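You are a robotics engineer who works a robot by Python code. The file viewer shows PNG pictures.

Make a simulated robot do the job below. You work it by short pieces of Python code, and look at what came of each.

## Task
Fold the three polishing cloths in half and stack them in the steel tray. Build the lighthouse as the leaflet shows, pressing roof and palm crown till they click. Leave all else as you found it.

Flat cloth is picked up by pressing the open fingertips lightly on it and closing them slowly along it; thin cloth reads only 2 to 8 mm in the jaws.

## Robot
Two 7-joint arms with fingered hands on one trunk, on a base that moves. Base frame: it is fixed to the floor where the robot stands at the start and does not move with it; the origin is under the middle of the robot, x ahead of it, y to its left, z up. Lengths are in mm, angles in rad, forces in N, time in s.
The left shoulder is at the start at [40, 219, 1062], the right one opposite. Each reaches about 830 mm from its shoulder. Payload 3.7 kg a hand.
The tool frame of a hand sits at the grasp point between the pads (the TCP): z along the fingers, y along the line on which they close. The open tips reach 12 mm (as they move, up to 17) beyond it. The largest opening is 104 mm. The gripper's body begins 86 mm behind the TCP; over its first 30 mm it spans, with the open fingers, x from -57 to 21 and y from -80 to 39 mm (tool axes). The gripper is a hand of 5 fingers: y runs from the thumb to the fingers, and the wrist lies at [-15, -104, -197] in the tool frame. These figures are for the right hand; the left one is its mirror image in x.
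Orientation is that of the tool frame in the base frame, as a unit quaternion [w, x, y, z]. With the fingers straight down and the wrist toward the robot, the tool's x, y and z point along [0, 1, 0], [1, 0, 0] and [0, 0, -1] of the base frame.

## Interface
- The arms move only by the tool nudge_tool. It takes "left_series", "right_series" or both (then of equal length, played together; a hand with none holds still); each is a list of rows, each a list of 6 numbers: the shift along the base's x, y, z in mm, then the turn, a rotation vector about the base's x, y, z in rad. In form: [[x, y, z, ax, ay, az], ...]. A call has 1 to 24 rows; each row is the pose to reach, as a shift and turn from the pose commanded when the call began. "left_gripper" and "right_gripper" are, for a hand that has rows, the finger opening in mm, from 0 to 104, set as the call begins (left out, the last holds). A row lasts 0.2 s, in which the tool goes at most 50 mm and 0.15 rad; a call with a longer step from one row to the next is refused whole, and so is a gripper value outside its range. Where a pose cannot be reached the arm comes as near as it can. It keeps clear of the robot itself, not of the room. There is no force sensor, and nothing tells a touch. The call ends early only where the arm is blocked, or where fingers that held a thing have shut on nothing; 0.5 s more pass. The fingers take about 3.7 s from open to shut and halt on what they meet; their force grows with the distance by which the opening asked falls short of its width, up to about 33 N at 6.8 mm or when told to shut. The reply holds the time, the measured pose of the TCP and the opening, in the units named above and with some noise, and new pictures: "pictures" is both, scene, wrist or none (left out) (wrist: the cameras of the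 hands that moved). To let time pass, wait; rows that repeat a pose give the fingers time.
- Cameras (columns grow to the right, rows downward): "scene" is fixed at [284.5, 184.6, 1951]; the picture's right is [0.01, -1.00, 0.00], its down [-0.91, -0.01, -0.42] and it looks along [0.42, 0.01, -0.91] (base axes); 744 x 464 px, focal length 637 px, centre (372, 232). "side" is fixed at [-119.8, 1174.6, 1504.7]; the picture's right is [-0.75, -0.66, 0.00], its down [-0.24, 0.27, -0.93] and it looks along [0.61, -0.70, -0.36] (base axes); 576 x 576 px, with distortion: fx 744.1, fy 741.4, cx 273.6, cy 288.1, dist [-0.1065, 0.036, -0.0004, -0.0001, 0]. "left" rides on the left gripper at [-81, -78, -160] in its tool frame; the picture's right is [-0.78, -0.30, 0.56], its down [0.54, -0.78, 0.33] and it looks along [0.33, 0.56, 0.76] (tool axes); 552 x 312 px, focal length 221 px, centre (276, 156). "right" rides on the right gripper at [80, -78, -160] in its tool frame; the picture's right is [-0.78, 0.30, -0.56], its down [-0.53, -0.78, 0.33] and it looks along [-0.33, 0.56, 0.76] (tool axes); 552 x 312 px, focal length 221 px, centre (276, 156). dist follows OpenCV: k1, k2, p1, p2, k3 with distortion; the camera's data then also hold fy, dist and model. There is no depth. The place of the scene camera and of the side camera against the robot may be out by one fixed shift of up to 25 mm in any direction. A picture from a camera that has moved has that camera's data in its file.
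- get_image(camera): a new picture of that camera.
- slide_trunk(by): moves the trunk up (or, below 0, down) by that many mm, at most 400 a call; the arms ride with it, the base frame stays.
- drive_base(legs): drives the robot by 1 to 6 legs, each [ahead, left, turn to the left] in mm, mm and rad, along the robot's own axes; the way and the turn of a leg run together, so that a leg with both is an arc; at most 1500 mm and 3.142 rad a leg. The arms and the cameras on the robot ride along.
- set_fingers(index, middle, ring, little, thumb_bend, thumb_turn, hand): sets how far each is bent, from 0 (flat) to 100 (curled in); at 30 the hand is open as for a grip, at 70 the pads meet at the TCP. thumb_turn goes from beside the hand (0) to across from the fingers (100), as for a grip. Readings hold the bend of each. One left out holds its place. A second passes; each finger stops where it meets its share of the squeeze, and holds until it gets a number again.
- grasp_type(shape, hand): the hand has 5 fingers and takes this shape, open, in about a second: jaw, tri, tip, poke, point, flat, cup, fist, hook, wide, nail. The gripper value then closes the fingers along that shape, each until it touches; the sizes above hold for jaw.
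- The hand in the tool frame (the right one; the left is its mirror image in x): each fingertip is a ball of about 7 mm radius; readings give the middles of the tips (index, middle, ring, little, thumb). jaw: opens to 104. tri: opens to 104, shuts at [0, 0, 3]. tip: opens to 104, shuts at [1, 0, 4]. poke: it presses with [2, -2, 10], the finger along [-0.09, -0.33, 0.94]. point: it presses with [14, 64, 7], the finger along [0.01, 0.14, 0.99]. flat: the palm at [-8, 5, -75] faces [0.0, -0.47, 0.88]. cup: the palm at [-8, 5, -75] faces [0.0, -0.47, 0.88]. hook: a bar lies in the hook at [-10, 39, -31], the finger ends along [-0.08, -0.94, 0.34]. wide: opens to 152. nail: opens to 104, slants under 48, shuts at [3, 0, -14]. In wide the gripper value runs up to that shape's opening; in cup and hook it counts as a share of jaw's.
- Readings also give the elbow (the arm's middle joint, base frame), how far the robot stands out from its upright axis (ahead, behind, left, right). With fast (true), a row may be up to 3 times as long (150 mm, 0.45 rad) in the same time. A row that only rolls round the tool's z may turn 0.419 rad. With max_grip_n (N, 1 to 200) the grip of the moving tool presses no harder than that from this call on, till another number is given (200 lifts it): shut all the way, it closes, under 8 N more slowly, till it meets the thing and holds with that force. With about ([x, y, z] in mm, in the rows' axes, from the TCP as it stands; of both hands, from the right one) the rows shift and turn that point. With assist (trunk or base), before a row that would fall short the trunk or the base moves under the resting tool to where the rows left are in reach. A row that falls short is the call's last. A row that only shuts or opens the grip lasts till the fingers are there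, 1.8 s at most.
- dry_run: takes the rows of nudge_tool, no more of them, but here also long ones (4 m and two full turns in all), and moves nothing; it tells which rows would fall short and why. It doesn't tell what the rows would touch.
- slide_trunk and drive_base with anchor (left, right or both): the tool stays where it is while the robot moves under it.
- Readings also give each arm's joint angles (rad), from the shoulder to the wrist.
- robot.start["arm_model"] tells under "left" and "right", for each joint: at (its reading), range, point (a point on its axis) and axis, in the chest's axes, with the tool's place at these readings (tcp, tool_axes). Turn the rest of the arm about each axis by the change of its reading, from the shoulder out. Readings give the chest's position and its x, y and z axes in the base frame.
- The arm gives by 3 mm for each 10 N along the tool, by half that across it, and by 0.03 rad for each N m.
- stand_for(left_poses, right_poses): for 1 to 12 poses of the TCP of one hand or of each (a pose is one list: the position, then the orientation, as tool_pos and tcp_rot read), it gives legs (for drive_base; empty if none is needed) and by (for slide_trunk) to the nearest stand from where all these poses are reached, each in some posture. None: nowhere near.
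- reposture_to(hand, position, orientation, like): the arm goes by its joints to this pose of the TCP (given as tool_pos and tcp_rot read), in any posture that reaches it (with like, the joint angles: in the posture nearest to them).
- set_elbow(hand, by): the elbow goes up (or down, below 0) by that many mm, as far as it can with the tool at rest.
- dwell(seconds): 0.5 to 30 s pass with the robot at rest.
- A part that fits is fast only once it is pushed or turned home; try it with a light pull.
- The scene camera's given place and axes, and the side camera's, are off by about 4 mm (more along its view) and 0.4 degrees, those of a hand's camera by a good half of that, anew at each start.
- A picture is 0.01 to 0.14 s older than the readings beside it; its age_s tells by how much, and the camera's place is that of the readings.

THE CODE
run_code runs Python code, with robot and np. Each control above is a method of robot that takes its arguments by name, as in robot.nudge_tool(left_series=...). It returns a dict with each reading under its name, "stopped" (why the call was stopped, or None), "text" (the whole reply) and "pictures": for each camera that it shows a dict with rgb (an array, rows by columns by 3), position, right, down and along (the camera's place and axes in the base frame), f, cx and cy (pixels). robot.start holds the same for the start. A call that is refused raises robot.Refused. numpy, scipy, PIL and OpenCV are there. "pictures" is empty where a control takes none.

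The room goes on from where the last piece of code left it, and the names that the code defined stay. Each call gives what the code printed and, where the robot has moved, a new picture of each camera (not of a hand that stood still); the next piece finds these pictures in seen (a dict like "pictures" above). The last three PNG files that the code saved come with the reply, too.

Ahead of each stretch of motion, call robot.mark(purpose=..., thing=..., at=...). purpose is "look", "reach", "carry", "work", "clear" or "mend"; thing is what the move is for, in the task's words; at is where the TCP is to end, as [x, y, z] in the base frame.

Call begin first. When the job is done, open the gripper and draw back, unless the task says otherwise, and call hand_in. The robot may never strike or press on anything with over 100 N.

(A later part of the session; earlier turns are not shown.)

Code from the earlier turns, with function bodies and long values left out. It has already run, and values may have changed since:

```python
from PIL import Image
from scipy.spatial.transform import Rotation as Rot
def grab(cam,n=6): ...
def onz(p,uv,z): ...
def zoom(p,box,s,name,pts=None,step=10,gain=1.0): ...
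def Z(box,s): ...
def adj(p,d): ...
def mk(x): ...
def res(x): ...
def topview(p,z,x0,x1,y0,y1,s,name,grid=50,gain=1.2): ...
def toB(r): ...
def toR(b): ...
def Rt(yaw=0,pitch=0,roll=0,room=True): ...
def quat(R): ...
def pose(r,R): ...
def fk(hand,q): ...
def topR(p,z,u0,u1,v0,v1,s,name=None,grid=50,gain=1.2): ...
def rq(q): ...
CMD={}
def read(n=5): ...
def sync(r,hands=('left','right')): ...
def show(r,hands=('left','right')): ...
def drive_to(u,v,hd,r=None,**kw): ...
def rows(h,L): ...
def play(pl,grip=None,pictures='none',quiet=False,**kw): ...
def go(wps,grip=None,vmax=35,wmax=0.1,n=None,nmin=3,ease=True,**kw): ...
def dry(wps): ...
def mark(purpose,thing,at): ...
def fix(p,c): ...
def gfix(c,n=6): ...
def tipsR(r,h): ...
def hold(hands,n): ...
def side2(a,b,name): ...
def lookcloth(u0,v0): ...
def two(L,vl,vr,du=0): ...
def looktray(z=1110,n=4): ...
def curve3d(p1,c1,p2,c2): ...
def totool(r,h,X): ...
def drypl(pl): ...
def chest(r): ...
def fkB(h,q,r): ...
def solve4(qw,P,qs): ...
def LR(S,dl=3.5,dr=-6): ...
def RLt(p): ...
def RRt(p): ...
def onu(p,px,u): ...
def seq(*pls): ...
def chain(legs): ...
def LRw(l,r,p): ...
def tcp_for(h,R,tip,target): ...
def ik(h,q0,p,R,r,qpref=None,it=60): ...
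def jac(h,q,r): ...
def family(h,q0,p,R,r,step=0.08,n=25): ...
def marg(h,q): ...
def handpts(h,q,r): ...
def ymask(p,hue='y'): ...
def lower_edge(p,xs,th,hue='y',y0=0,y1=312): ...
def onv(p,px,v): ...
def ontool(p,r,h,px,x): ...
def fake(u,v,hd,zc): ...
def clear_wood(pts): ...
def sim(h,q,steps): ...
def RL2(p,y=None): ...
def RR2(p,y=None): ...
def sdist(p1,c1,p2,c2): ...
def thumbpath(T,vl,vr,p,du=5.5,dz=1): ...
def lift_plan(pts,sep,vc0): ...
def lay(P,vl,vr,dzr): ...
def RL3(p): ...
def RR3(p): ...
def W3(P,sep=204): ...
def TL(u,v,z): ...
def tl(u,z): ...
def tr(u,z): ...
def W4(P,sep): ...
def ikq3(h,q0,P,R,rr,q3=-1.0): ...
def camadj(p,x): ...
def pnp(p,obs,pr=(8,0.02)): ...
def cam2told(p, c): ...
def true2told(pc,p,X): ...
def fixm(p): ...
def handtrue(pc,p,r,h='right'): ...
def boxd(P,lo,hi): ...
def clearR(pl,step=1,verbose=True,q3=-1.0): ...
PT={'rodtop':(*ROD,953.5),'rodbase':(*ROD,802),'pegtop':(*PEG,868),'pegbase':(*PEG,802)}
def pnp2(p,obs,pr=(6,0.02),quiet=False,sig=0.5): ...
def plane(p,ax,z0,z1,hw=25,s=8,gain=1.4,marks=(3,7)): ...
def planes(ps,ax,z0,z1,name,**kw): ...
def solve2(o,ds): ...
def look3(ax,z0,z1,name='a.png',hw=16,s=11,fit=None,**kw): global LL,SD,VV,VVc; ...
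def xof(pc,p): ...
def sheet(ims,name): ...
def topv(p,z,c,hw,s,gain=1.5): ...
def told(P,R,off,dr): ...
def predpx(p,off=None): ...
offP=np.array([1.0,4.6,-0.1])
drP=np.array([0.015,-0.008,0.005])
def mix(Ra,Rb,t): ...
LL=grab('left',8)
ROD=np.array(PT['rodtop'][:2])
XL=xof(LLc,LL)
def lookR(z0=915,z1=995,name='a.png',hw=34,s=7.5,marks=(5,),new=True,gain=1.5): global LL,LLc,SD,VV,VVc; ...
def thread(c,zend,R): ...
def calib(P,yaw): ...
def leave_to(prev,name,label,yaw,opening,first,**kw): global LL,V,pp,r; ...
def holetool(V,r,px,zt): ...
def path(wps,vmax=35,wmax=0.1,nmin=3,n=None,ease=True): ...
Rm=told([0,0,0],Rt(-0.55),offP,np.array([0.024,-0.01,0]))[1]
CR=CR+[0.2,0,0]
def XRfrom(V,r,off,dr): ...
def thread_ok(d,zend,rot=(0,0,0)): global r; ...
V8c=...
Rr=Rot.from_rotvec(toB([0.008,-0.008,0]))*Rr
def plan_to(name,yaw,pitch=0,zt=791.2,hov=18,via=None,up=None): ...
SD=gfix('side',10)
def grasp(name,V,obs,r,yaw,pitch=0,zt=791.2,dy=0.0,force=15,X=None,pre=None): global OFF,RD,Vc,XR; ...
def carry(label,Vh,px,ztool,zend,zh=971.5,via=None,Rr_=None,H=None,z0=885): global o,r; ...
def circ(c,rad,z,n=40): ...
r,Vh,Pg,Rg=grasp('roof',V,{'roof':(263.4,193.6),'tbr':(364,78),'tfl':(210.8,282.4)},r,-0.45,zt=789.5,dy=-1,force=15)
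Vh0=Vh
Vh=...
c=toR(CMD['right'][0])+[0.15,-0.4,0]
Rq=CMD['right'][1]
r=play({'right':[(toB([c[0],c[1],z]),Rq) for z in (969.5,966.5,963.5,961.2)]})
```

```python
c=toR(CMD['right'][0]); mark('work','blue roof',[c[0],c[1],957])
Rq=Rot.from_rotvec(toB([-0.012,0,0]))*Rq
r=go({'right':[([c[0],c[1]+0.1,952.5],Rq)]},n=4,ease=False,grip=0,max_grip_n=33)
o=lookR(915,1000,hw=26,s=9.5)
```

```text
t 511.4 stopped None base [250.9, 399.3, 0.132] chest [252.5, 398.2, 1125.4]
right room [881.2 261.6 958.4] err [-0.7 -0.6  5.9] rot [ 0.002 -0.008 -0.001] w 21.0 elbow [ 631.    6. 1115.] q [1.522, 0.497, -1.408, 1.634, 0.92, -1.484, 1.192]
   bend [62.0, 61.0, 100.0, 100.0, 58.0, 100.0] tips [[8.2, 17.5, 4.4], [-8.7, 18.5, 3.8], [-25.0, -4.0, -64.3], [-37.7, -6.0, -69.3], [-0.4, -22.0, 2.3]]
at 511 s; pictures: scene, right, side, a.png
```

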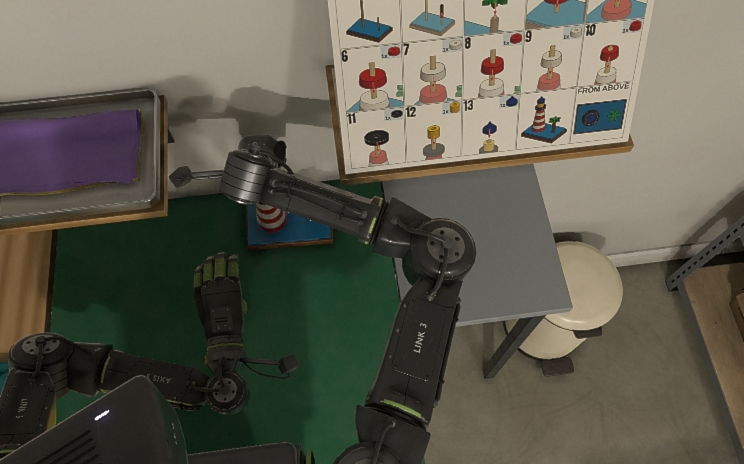

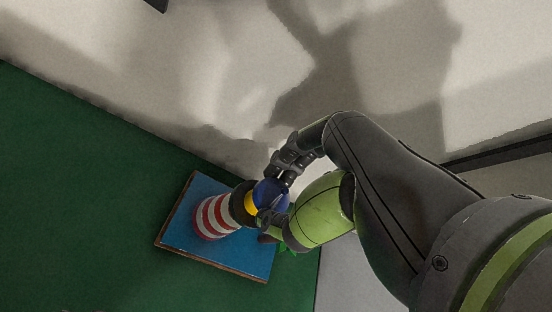

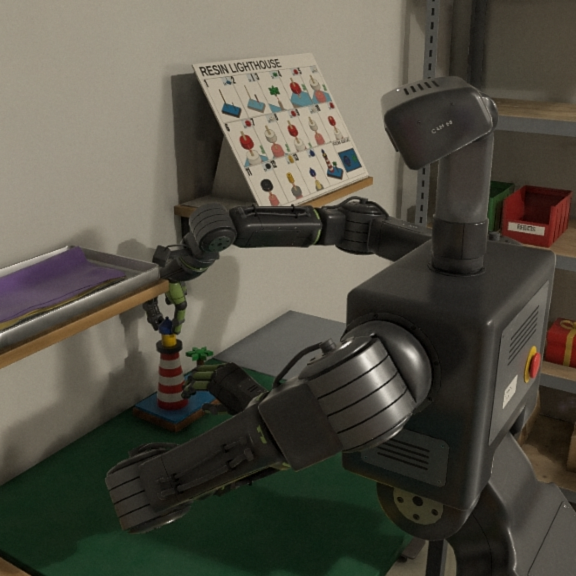

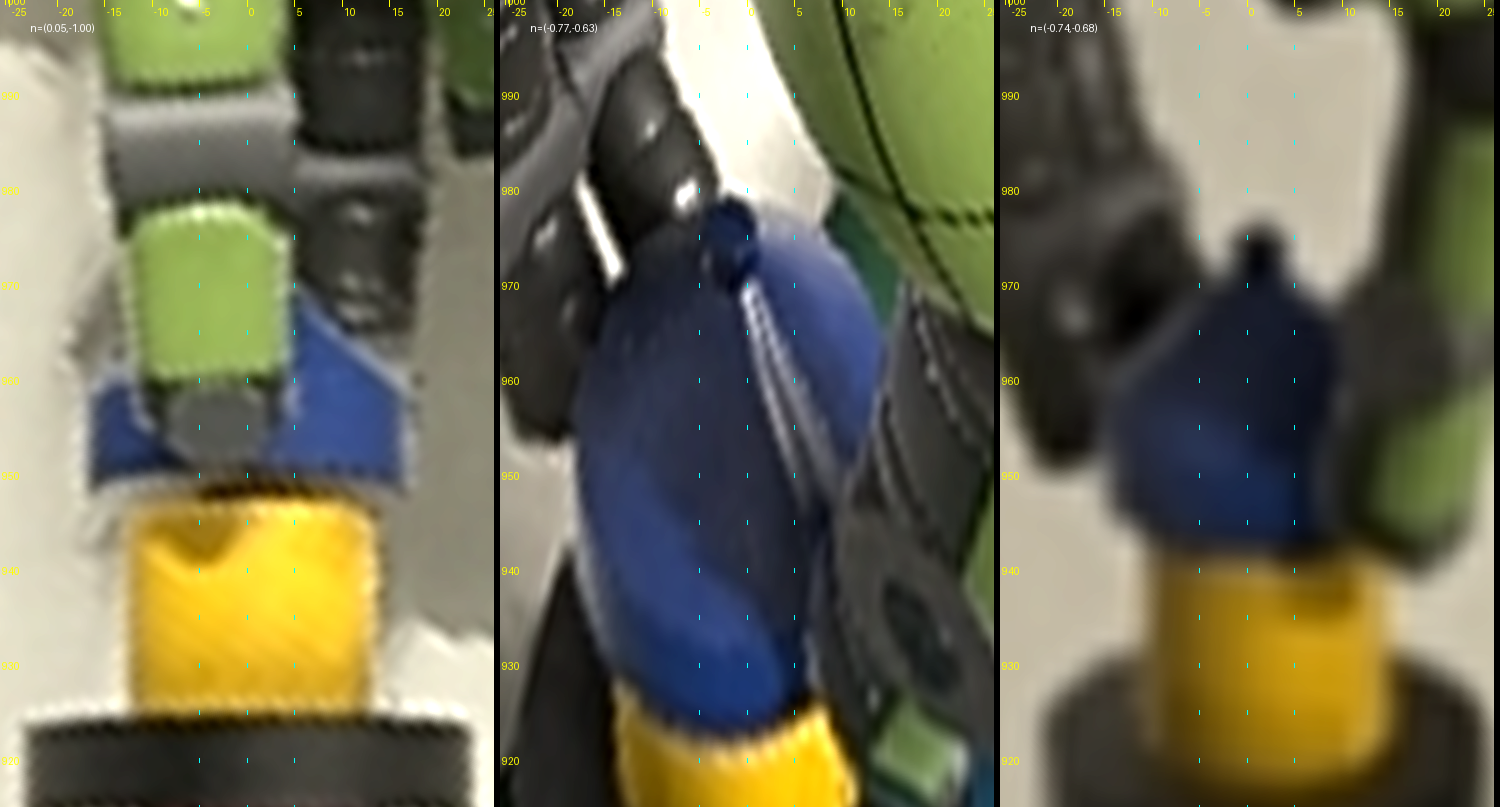

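```python
c=toR(CMD['right'][0]); LLa=LL
r=go({'right':[([c[0]-0.3,c[1],942.3],Rq)]},n=5,ease=False)
o=lookR(915,1000,hw=26,s=9.5)
```

```text
t 512.7 stopped None base [250.9, 399.3, 0.132] chest [250.7, 398.1, 1125.6]
right room [880.9 262.8 956.4] err [-0.6  0.6 14.1] rot [ 0.003 -0.018 -0.   ] w 21.2 elbow [ 631.    6. 1113.] q [1.515, 0.496, -1.41, 1.634, 0.906, -1.475, 1.196]
   bend [62.0, 62.0, 100.0, 100.0, 58.0, 100.0] tips [[7.8, 17.2, 3.8], [-8.3, 17.7, 3.6], [-25.0, -4.0, -64.3], [-37.7, -6.0, -69.3], [-0.7, -22.1, 1.4]]
at 513 s; pictures: scene, side, a.png
```

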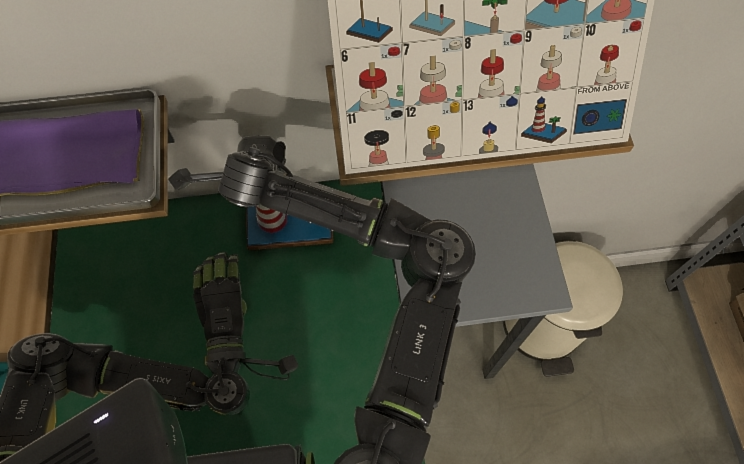

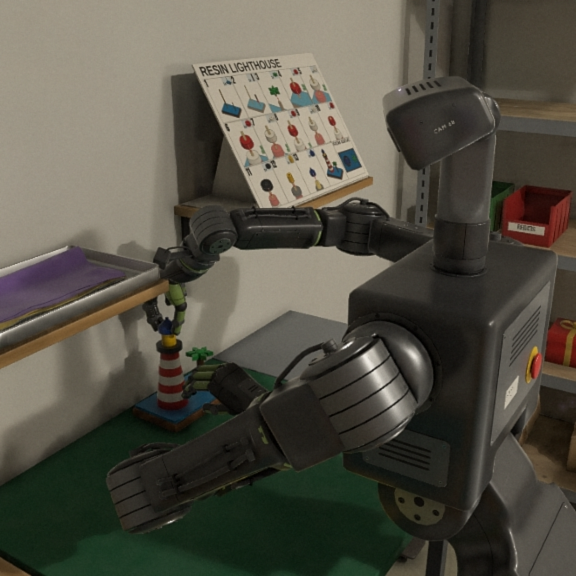

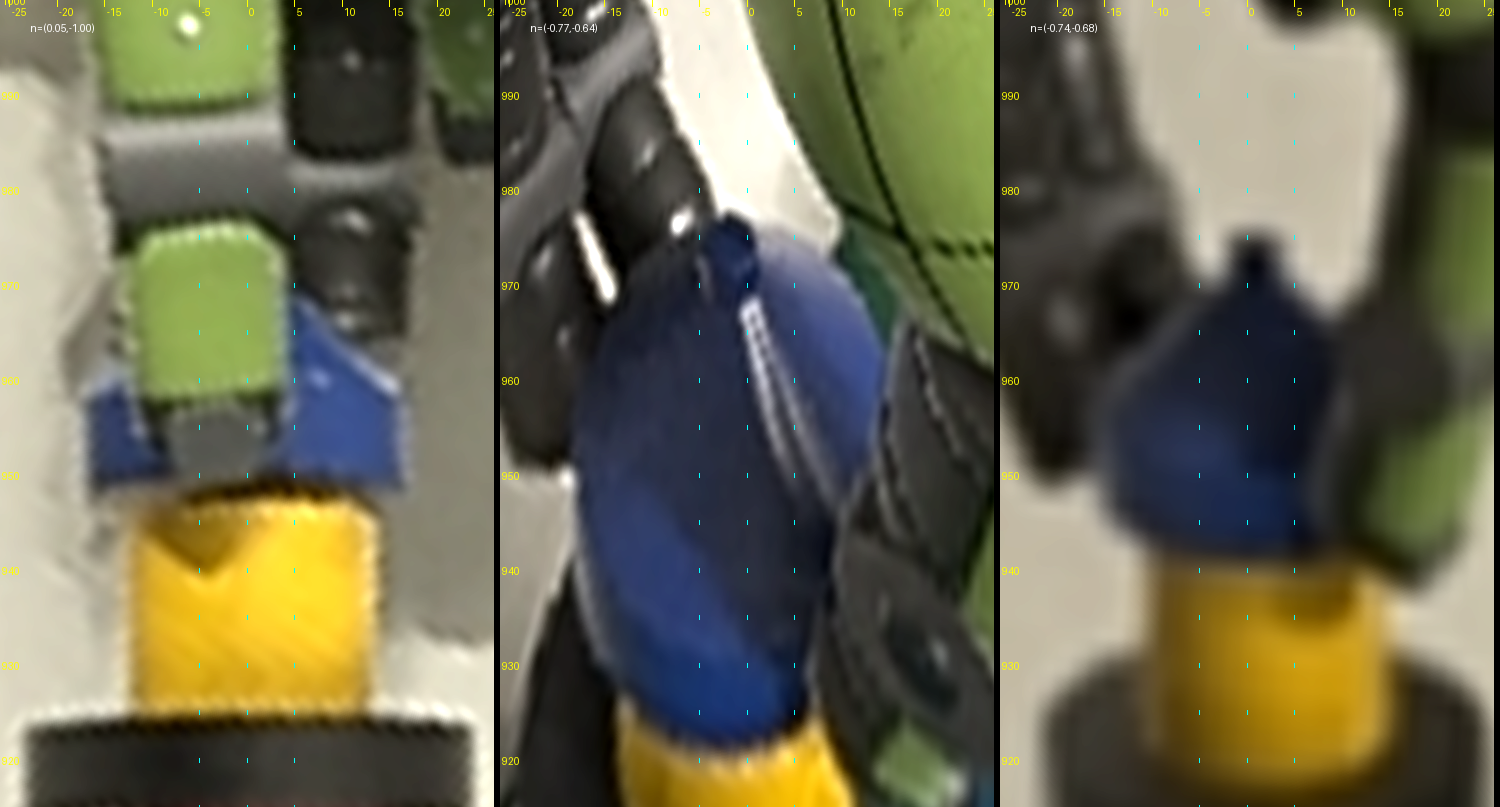

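```python
c=toR(CMD['right'][0]); LLb=LL; SDb=SD
r=go({'right':[([c[0]-0.4,c[1]-0.4,937.3],Rq)]},n=3,ease=False)
o=lookR(915,1000,hw=26,s=9.5)
planes([camadj(x,XL) for x in (LLa,LLb,LL)],ROD,935,975,'b.png',hw=20,s=13,marks=(5,13,17),gain=1.3);
```

```text
t 513.4 stopped None base [250.9, 399.3, 0.132] chest [250.3, 398.1, 1125.6]
right room [881.3 262.9 955.8] err [ 0.2  1.1 18.5] rot [ 0.004 -0.023 -0.   ] w 21.4 elbow [ 631.    6. 1112.] q [1.511, 0.496, -1.41, 1.635, 0.899, -1.473, 1.199]
   bend [63.0, 62.0, 100.0, 100.0, 58.0, 100.0] tips [[7.8, 17.2, 3.8], [-9.4, 17.3, 2.7], [-25.0, -4.0, -64.3], [-37.7, -6.0, -69.3], [-0.7, -22.1, 1.4]]
at 513 s; pictures: scene, side, a.png, b.png
```

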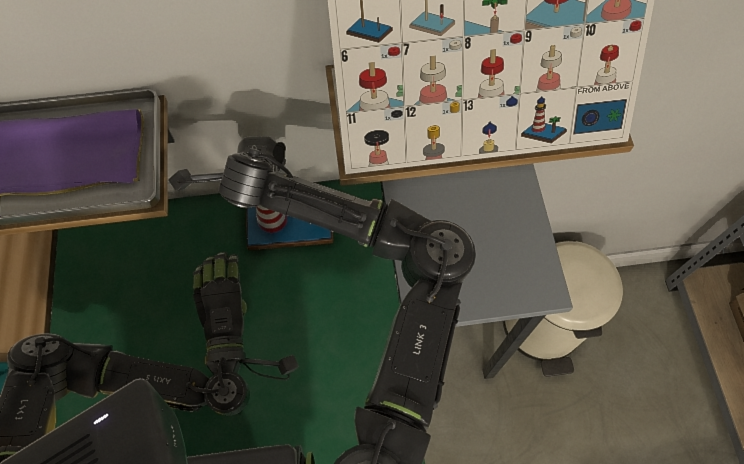

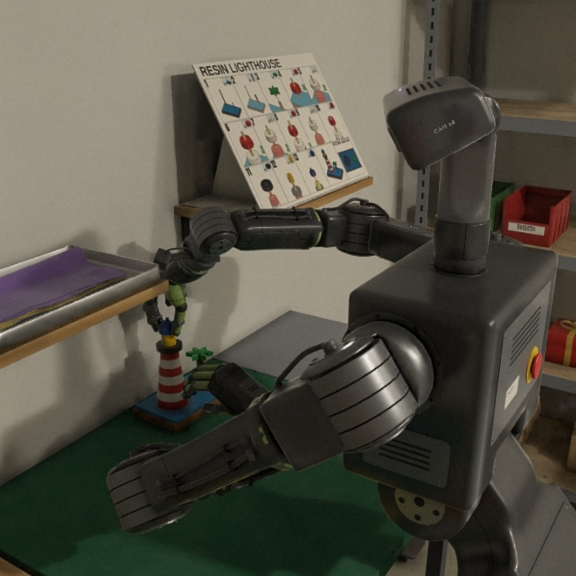

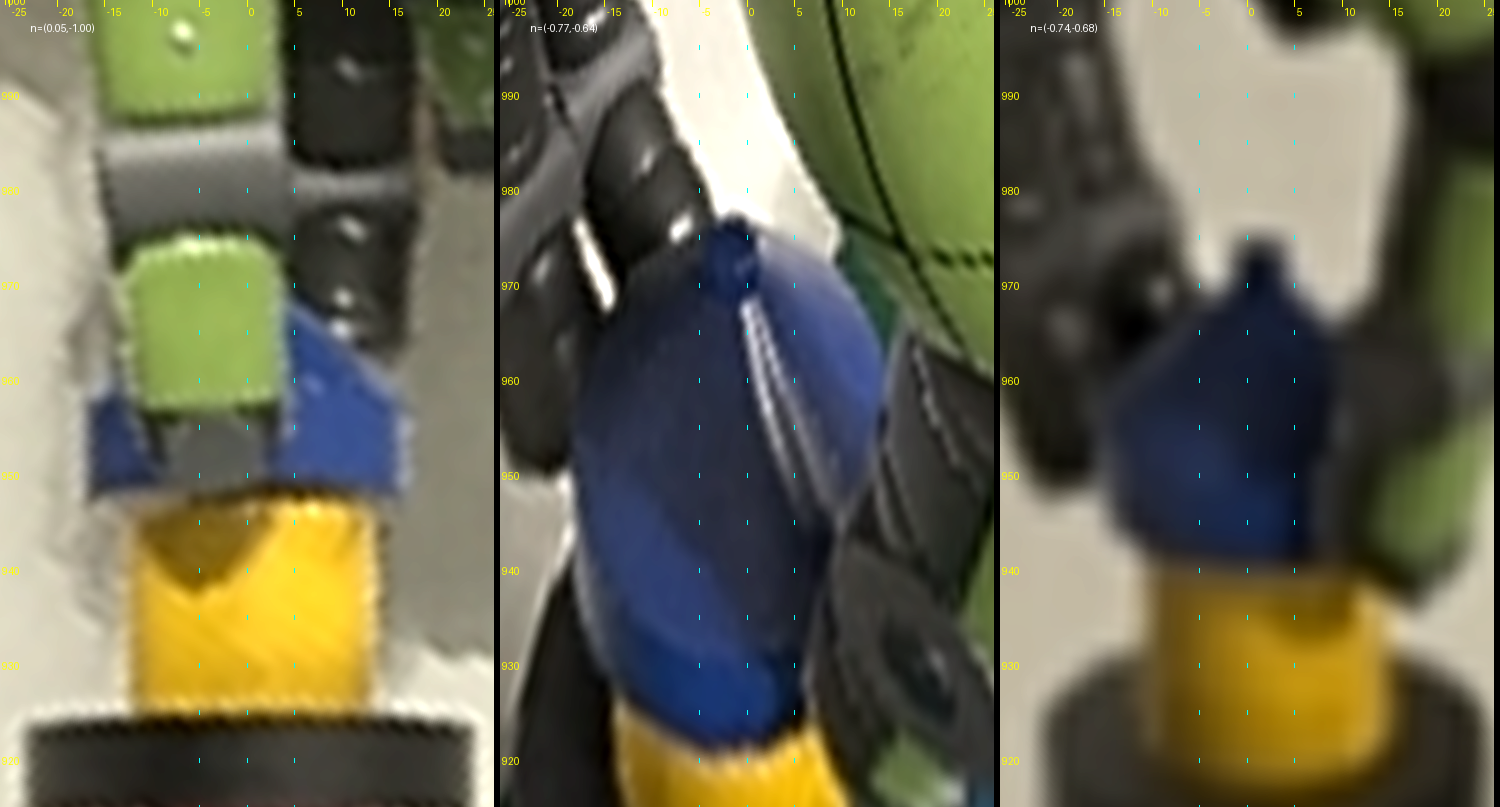

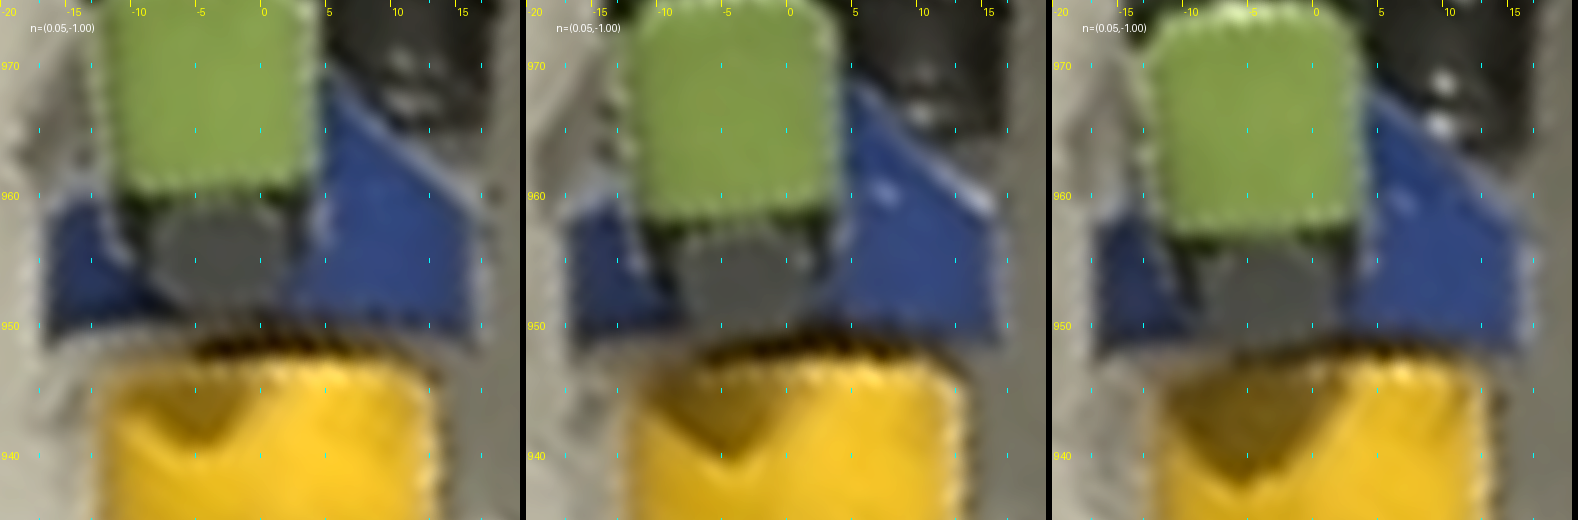

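```python
c=toR(CMD['right'][0]); LLd=LL
r=go({'right':[([c[0]+0.6,c[1]+0.5,956],Rq),([c[0]+0.6,c[1]+0.5,960.3],Rq)]},n=6)
o=lookR(915,1000,hw=26,s=9.5)
planes([camadj(x,XL) for x in (LLd,LL)],ROD,765,985,'b.png',hw=60,s=5,marks=(5,13,17),gain=1.3);
```

```text
t 514.9 stopped None base [250.9, 399.3, 0.132] chest [254.4, 398.4, 1125.1]
right room [881.5 261.4 958.4] err [-0.2 -0.8 -1.9] rot [-0.004 -0.003 -0.001] w 21.2 elbow [ 631.    6. 1115.] q [1.52, 0.496, -1.401, 1.637, 0.918, -1.496, 1.187]
   bend [63.0, 62.0, 100.0, 100.0, 58.0, 100.0] tips [[7.8, 17.2, 3.8], [-9.2, 18.0, 3.7], [-25.0, -4.0, -64.3], [-37.7, -6.0, -69.3], [-1.0, -22.1, 2.5]]
at 515 s; pictures: scene, side, a.png, b.png
```

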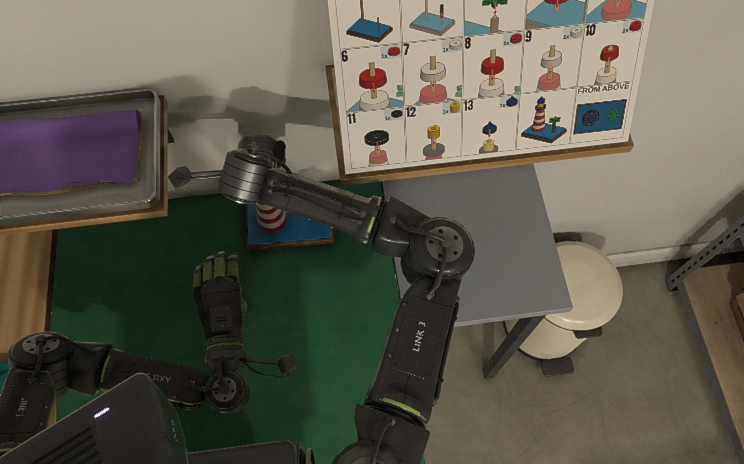

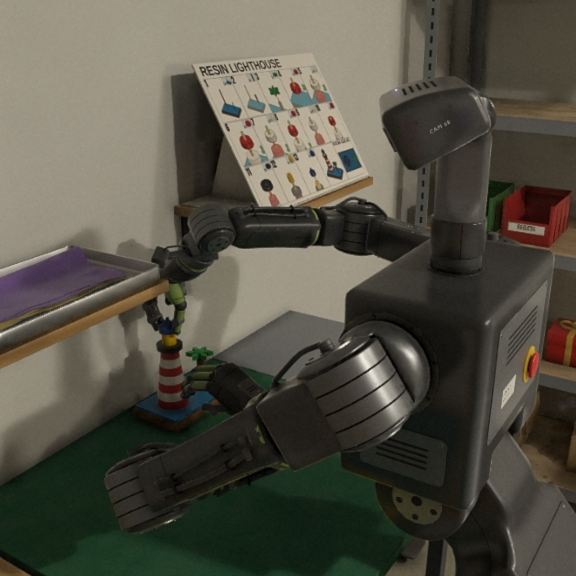

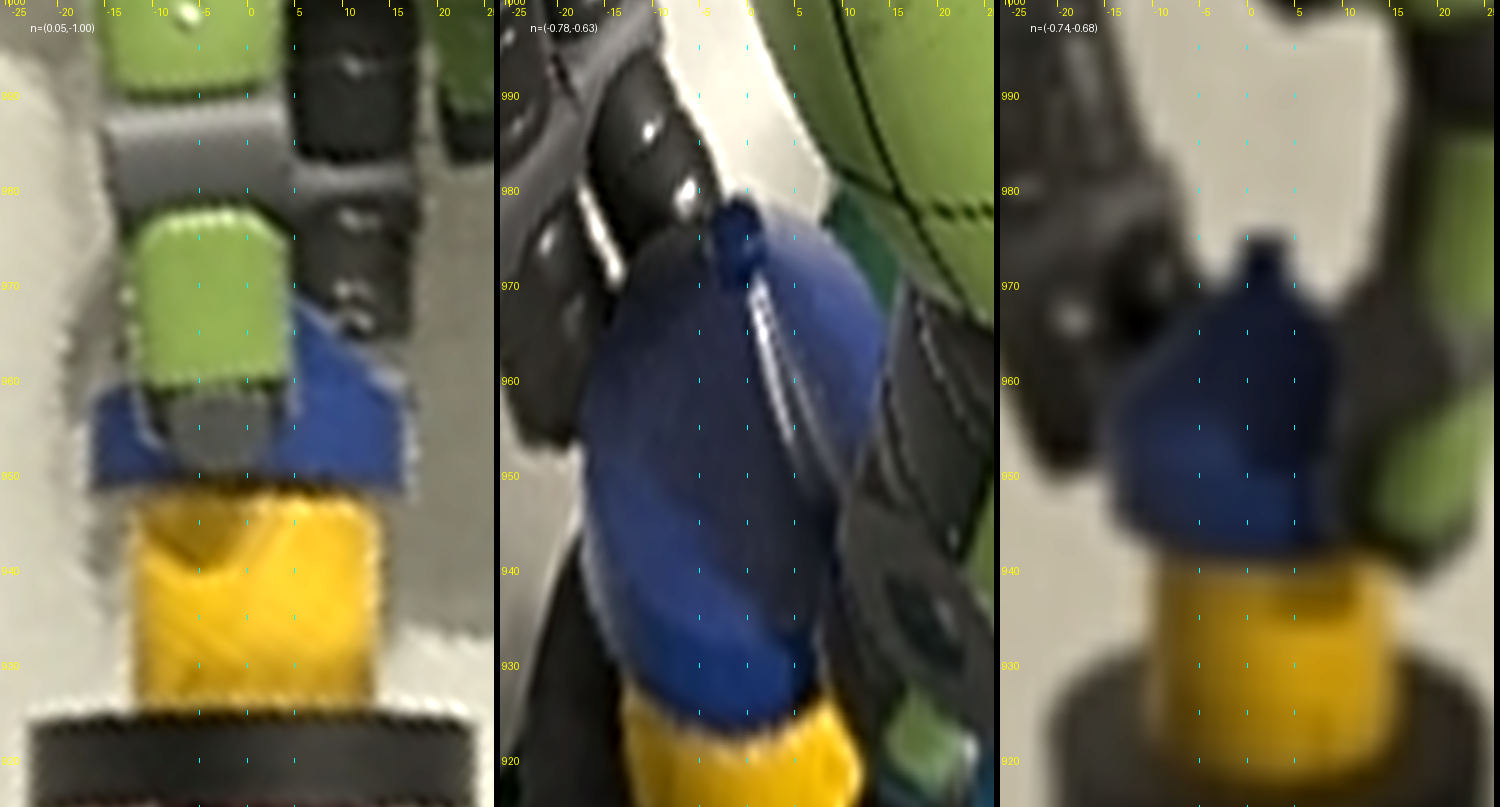

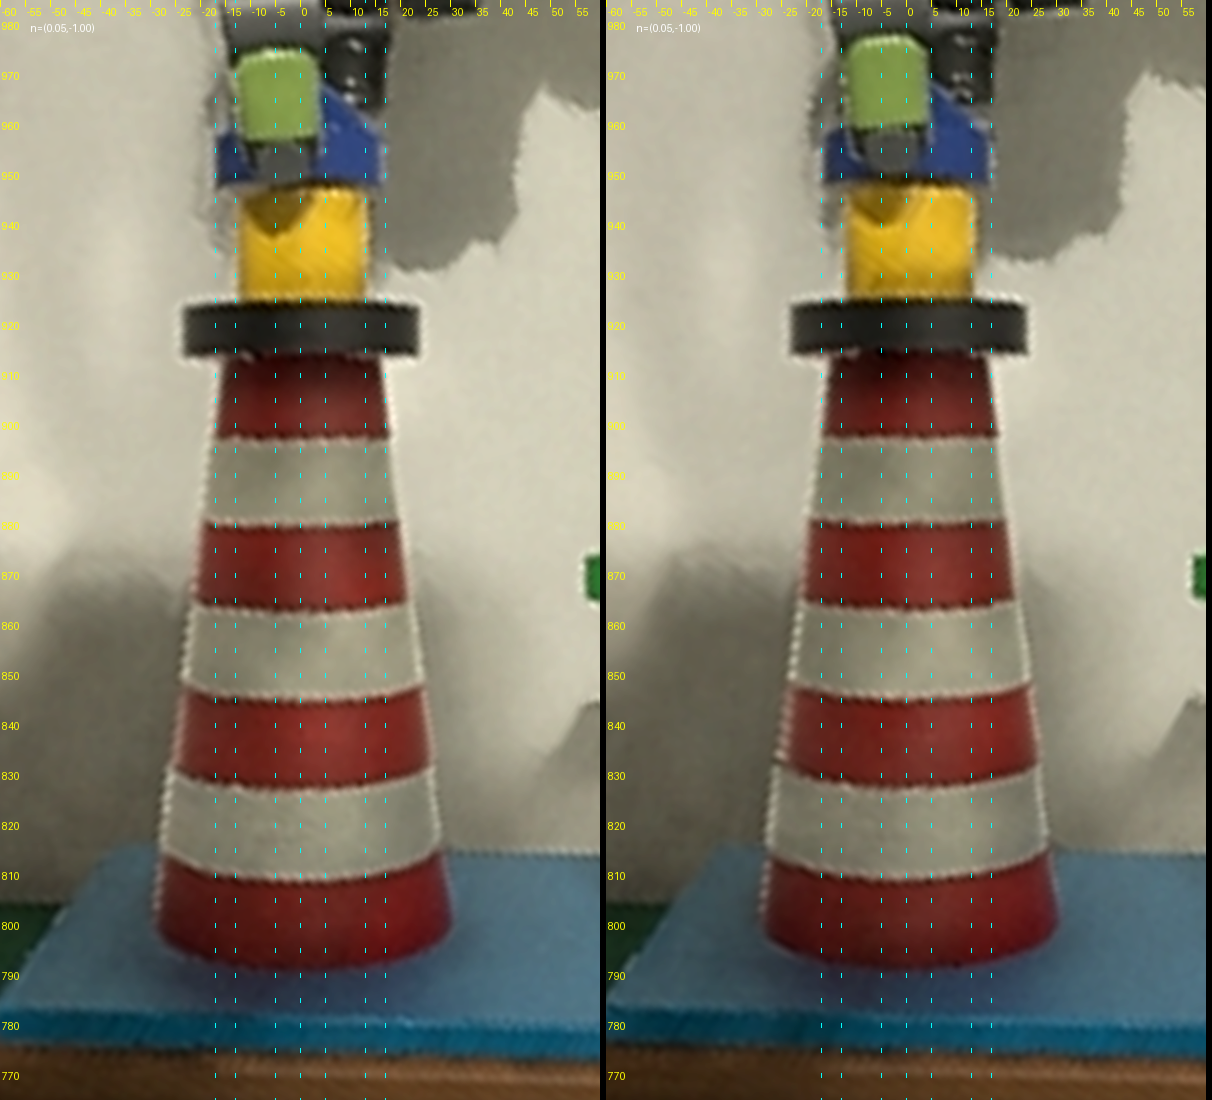

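```python
c=toR(CMD['right'][0]); cl=toR(CMD['left'][0]); Rl=CMD['left'][1]
Re=told([0,0,0],Rt(-0.3),offP,drP)[1]
keep=dict(CMD); CMD['right']=(toB([c[0],c[1],957.3]),Rq)
pl=path({'right':[([c[0],c[1]-1,987],Rq),([c[0]-30,c[1]-16,997],Rq),([775,175,985],mix(Rq,Re,0.7)),([705,80,960],Re)],
         'left':[(cl+[-1,0,0],Rl),(cl+[-6,2,2],Rl),(cl+[-35,14,12],Rl),(cl+[-65,28,22],Rl)]},vmax=38)
out=clearR(pl,1,False,-1.45); CMD.update(keep)
ok=drypl(pl)
assert ok and out[:,6].min()>47 and out[:,9].min()>33
mark('clear','blue roof',[705,80,960])
r=go({'right':[([c[0],c[1],957.3],Rq)]},n=2,ease=False,quiet=True)
r=play(hold(['right'],1),grip=48,quiet=True)
LLe=grab('left',10)
r=play(pl,grip={'right':70,'left':70})
planes([camadj(LLe,XL)],ROD,900,1000,'b.png',hw=30,s=8,marks=(5,13,17),gain=1.2)
LL=grab('left',10); zoom(LL,(230,20,500,250),4.5,'a.png',gain=1.15)
```

```text
min forearm,hand,cam,cam-tray [ 52.  47. 119.  36.] q [ 1.59  1.25 -1.45  2.38  1.03 -1.58  1.4 ]
every row is in reach
t 520.2 stopped None base [250.9, 399.3, 0.132] chest [252.7, 397.0, 1125.9]
right room [704.6  79.8 960.2] err [-0.4 -0.2  0.2] rot [0.004 0.002 0.003] w 68.2 elbow [ 462. -154. 1119.] q [1.463, 1.246, -1.311, 2.384, 1.025, -1.611, 1.377]
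   bend [43.0, 43.0, 95.0, 96.0, 45.0, 99.0] tips [[9.0, 41.8, 3.6], [-9.0, 42.2, 3.7], [-25.0, -7.2, -54.9], [-37.4, -8.0, -62.2], [-0.9, -42.9, 3.1]]
left room [683.2 361.1 902.5] err [-0.4  0.1  0.1] rot [ 0.    -0.002  0.002] w 69.9 elbow [515. 660. 871.] q [0.592, 0.325, -1.639, 2.213, -1.114, -1.777, 1.318]
   bend [43.0, 43.0, 43.0, 45.0, 44.0, 99.0] tips [[-6.1, 42.3, 4.0], [11.1, 41.9, 3.5], [28.4, 43.6, 1.8], [42.2, 41.3, -11.7], [-0.1, -42.4, 3.4]]
at 520 s; pictures: scene, right, left, side, b.png, a.png
```

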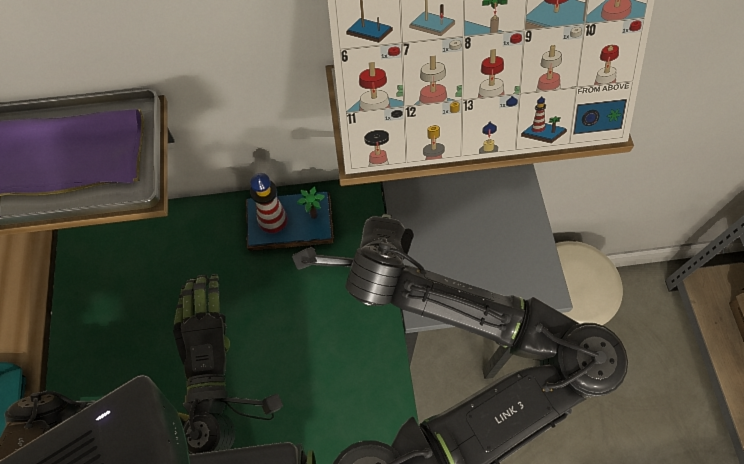

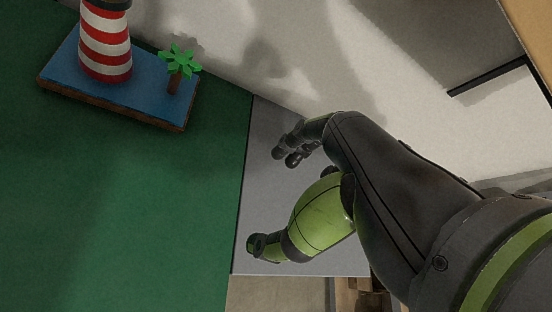

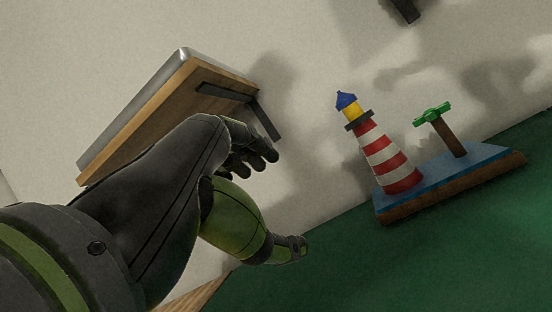

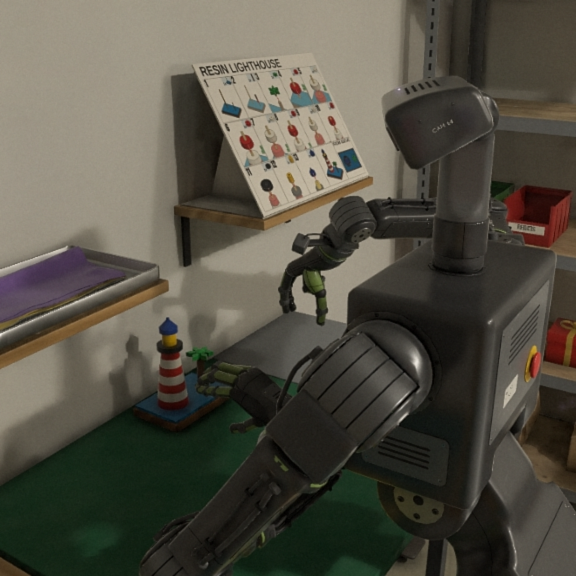

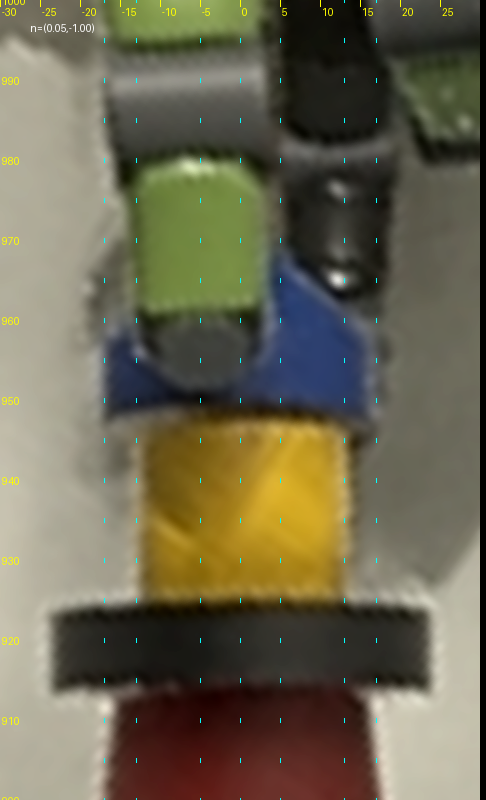

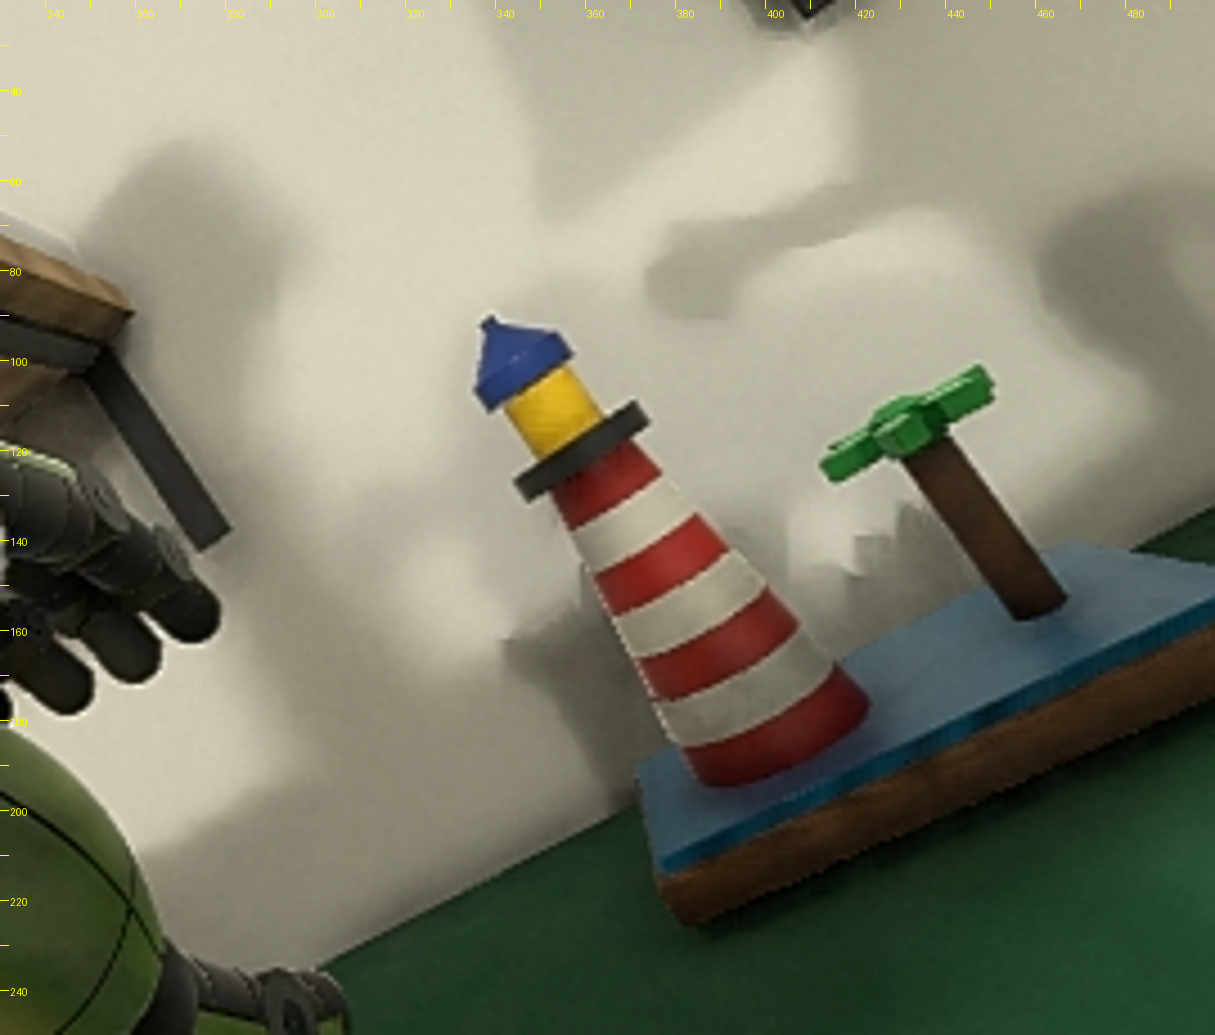

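```python
SF=grab('scene',8); DF=grab('side',8); st=robot.start['pictures']
sheet([Image.fromarray(st['scene']['rgb']),Image.fromarray(SF['rgb'])],'a.png')
sheet([Image.fromarray(st['side']['rgb']),Image.fromarray(DF['rgb'])],'b.png')
sheet([zoom(SF,(0,70,190,240),4,'/tmp/t.jpg',gain=1.2),zoom(DF,(0,225,180,370),4.5,'/tmp/t.jpg',gain=1.3)],'c.png')
```

```text
at 520 s; pictures: a.png, b.png, c.png
```

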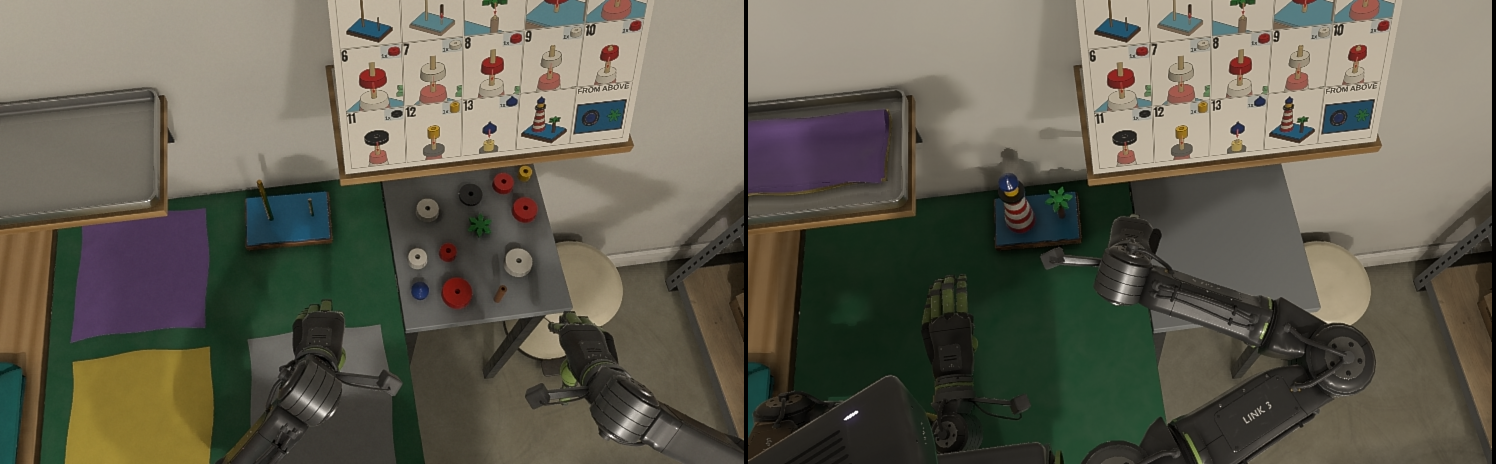

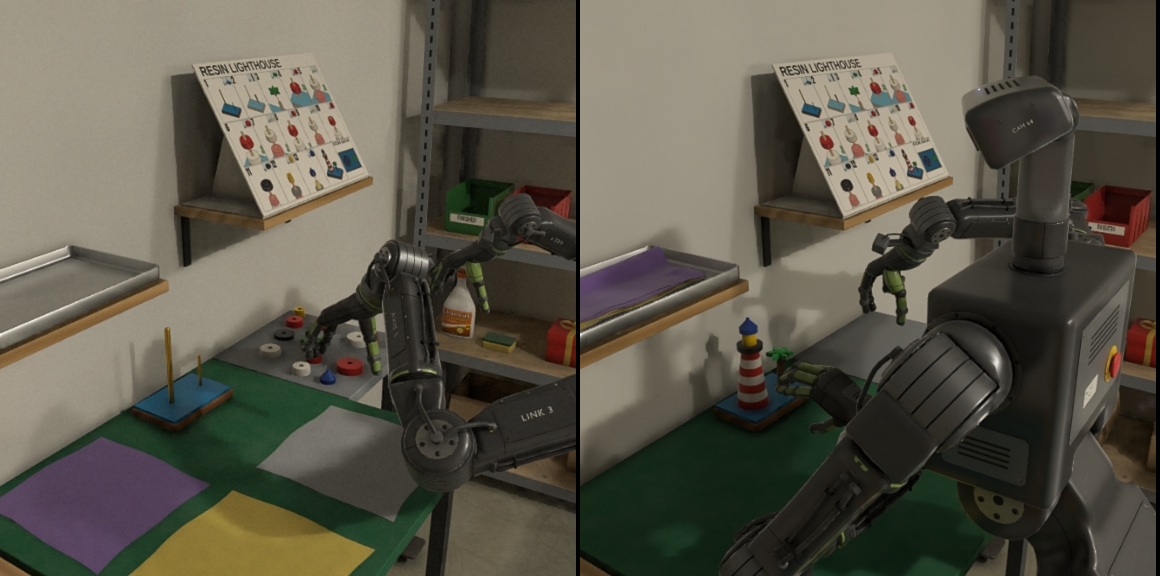

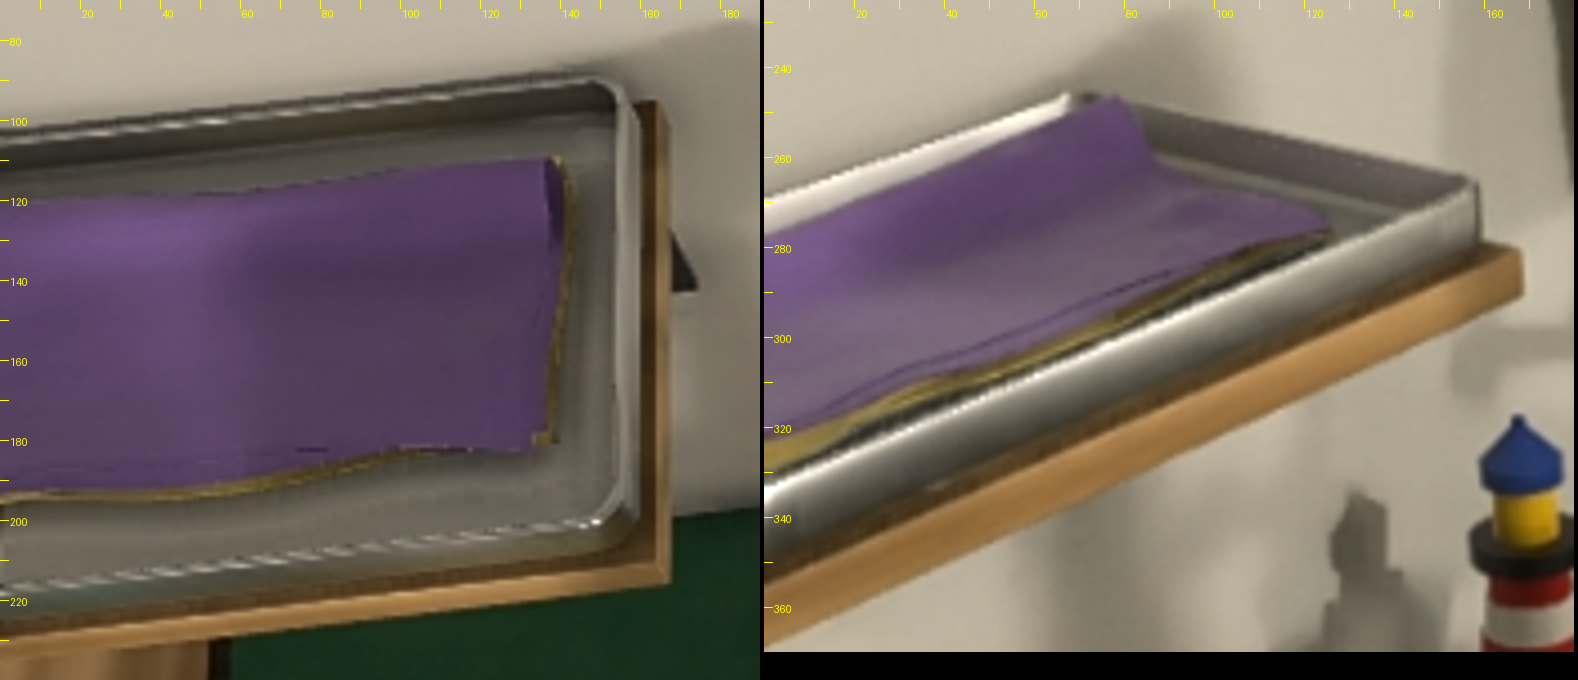

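Request:
hand_in()

```text
Handed in.
```

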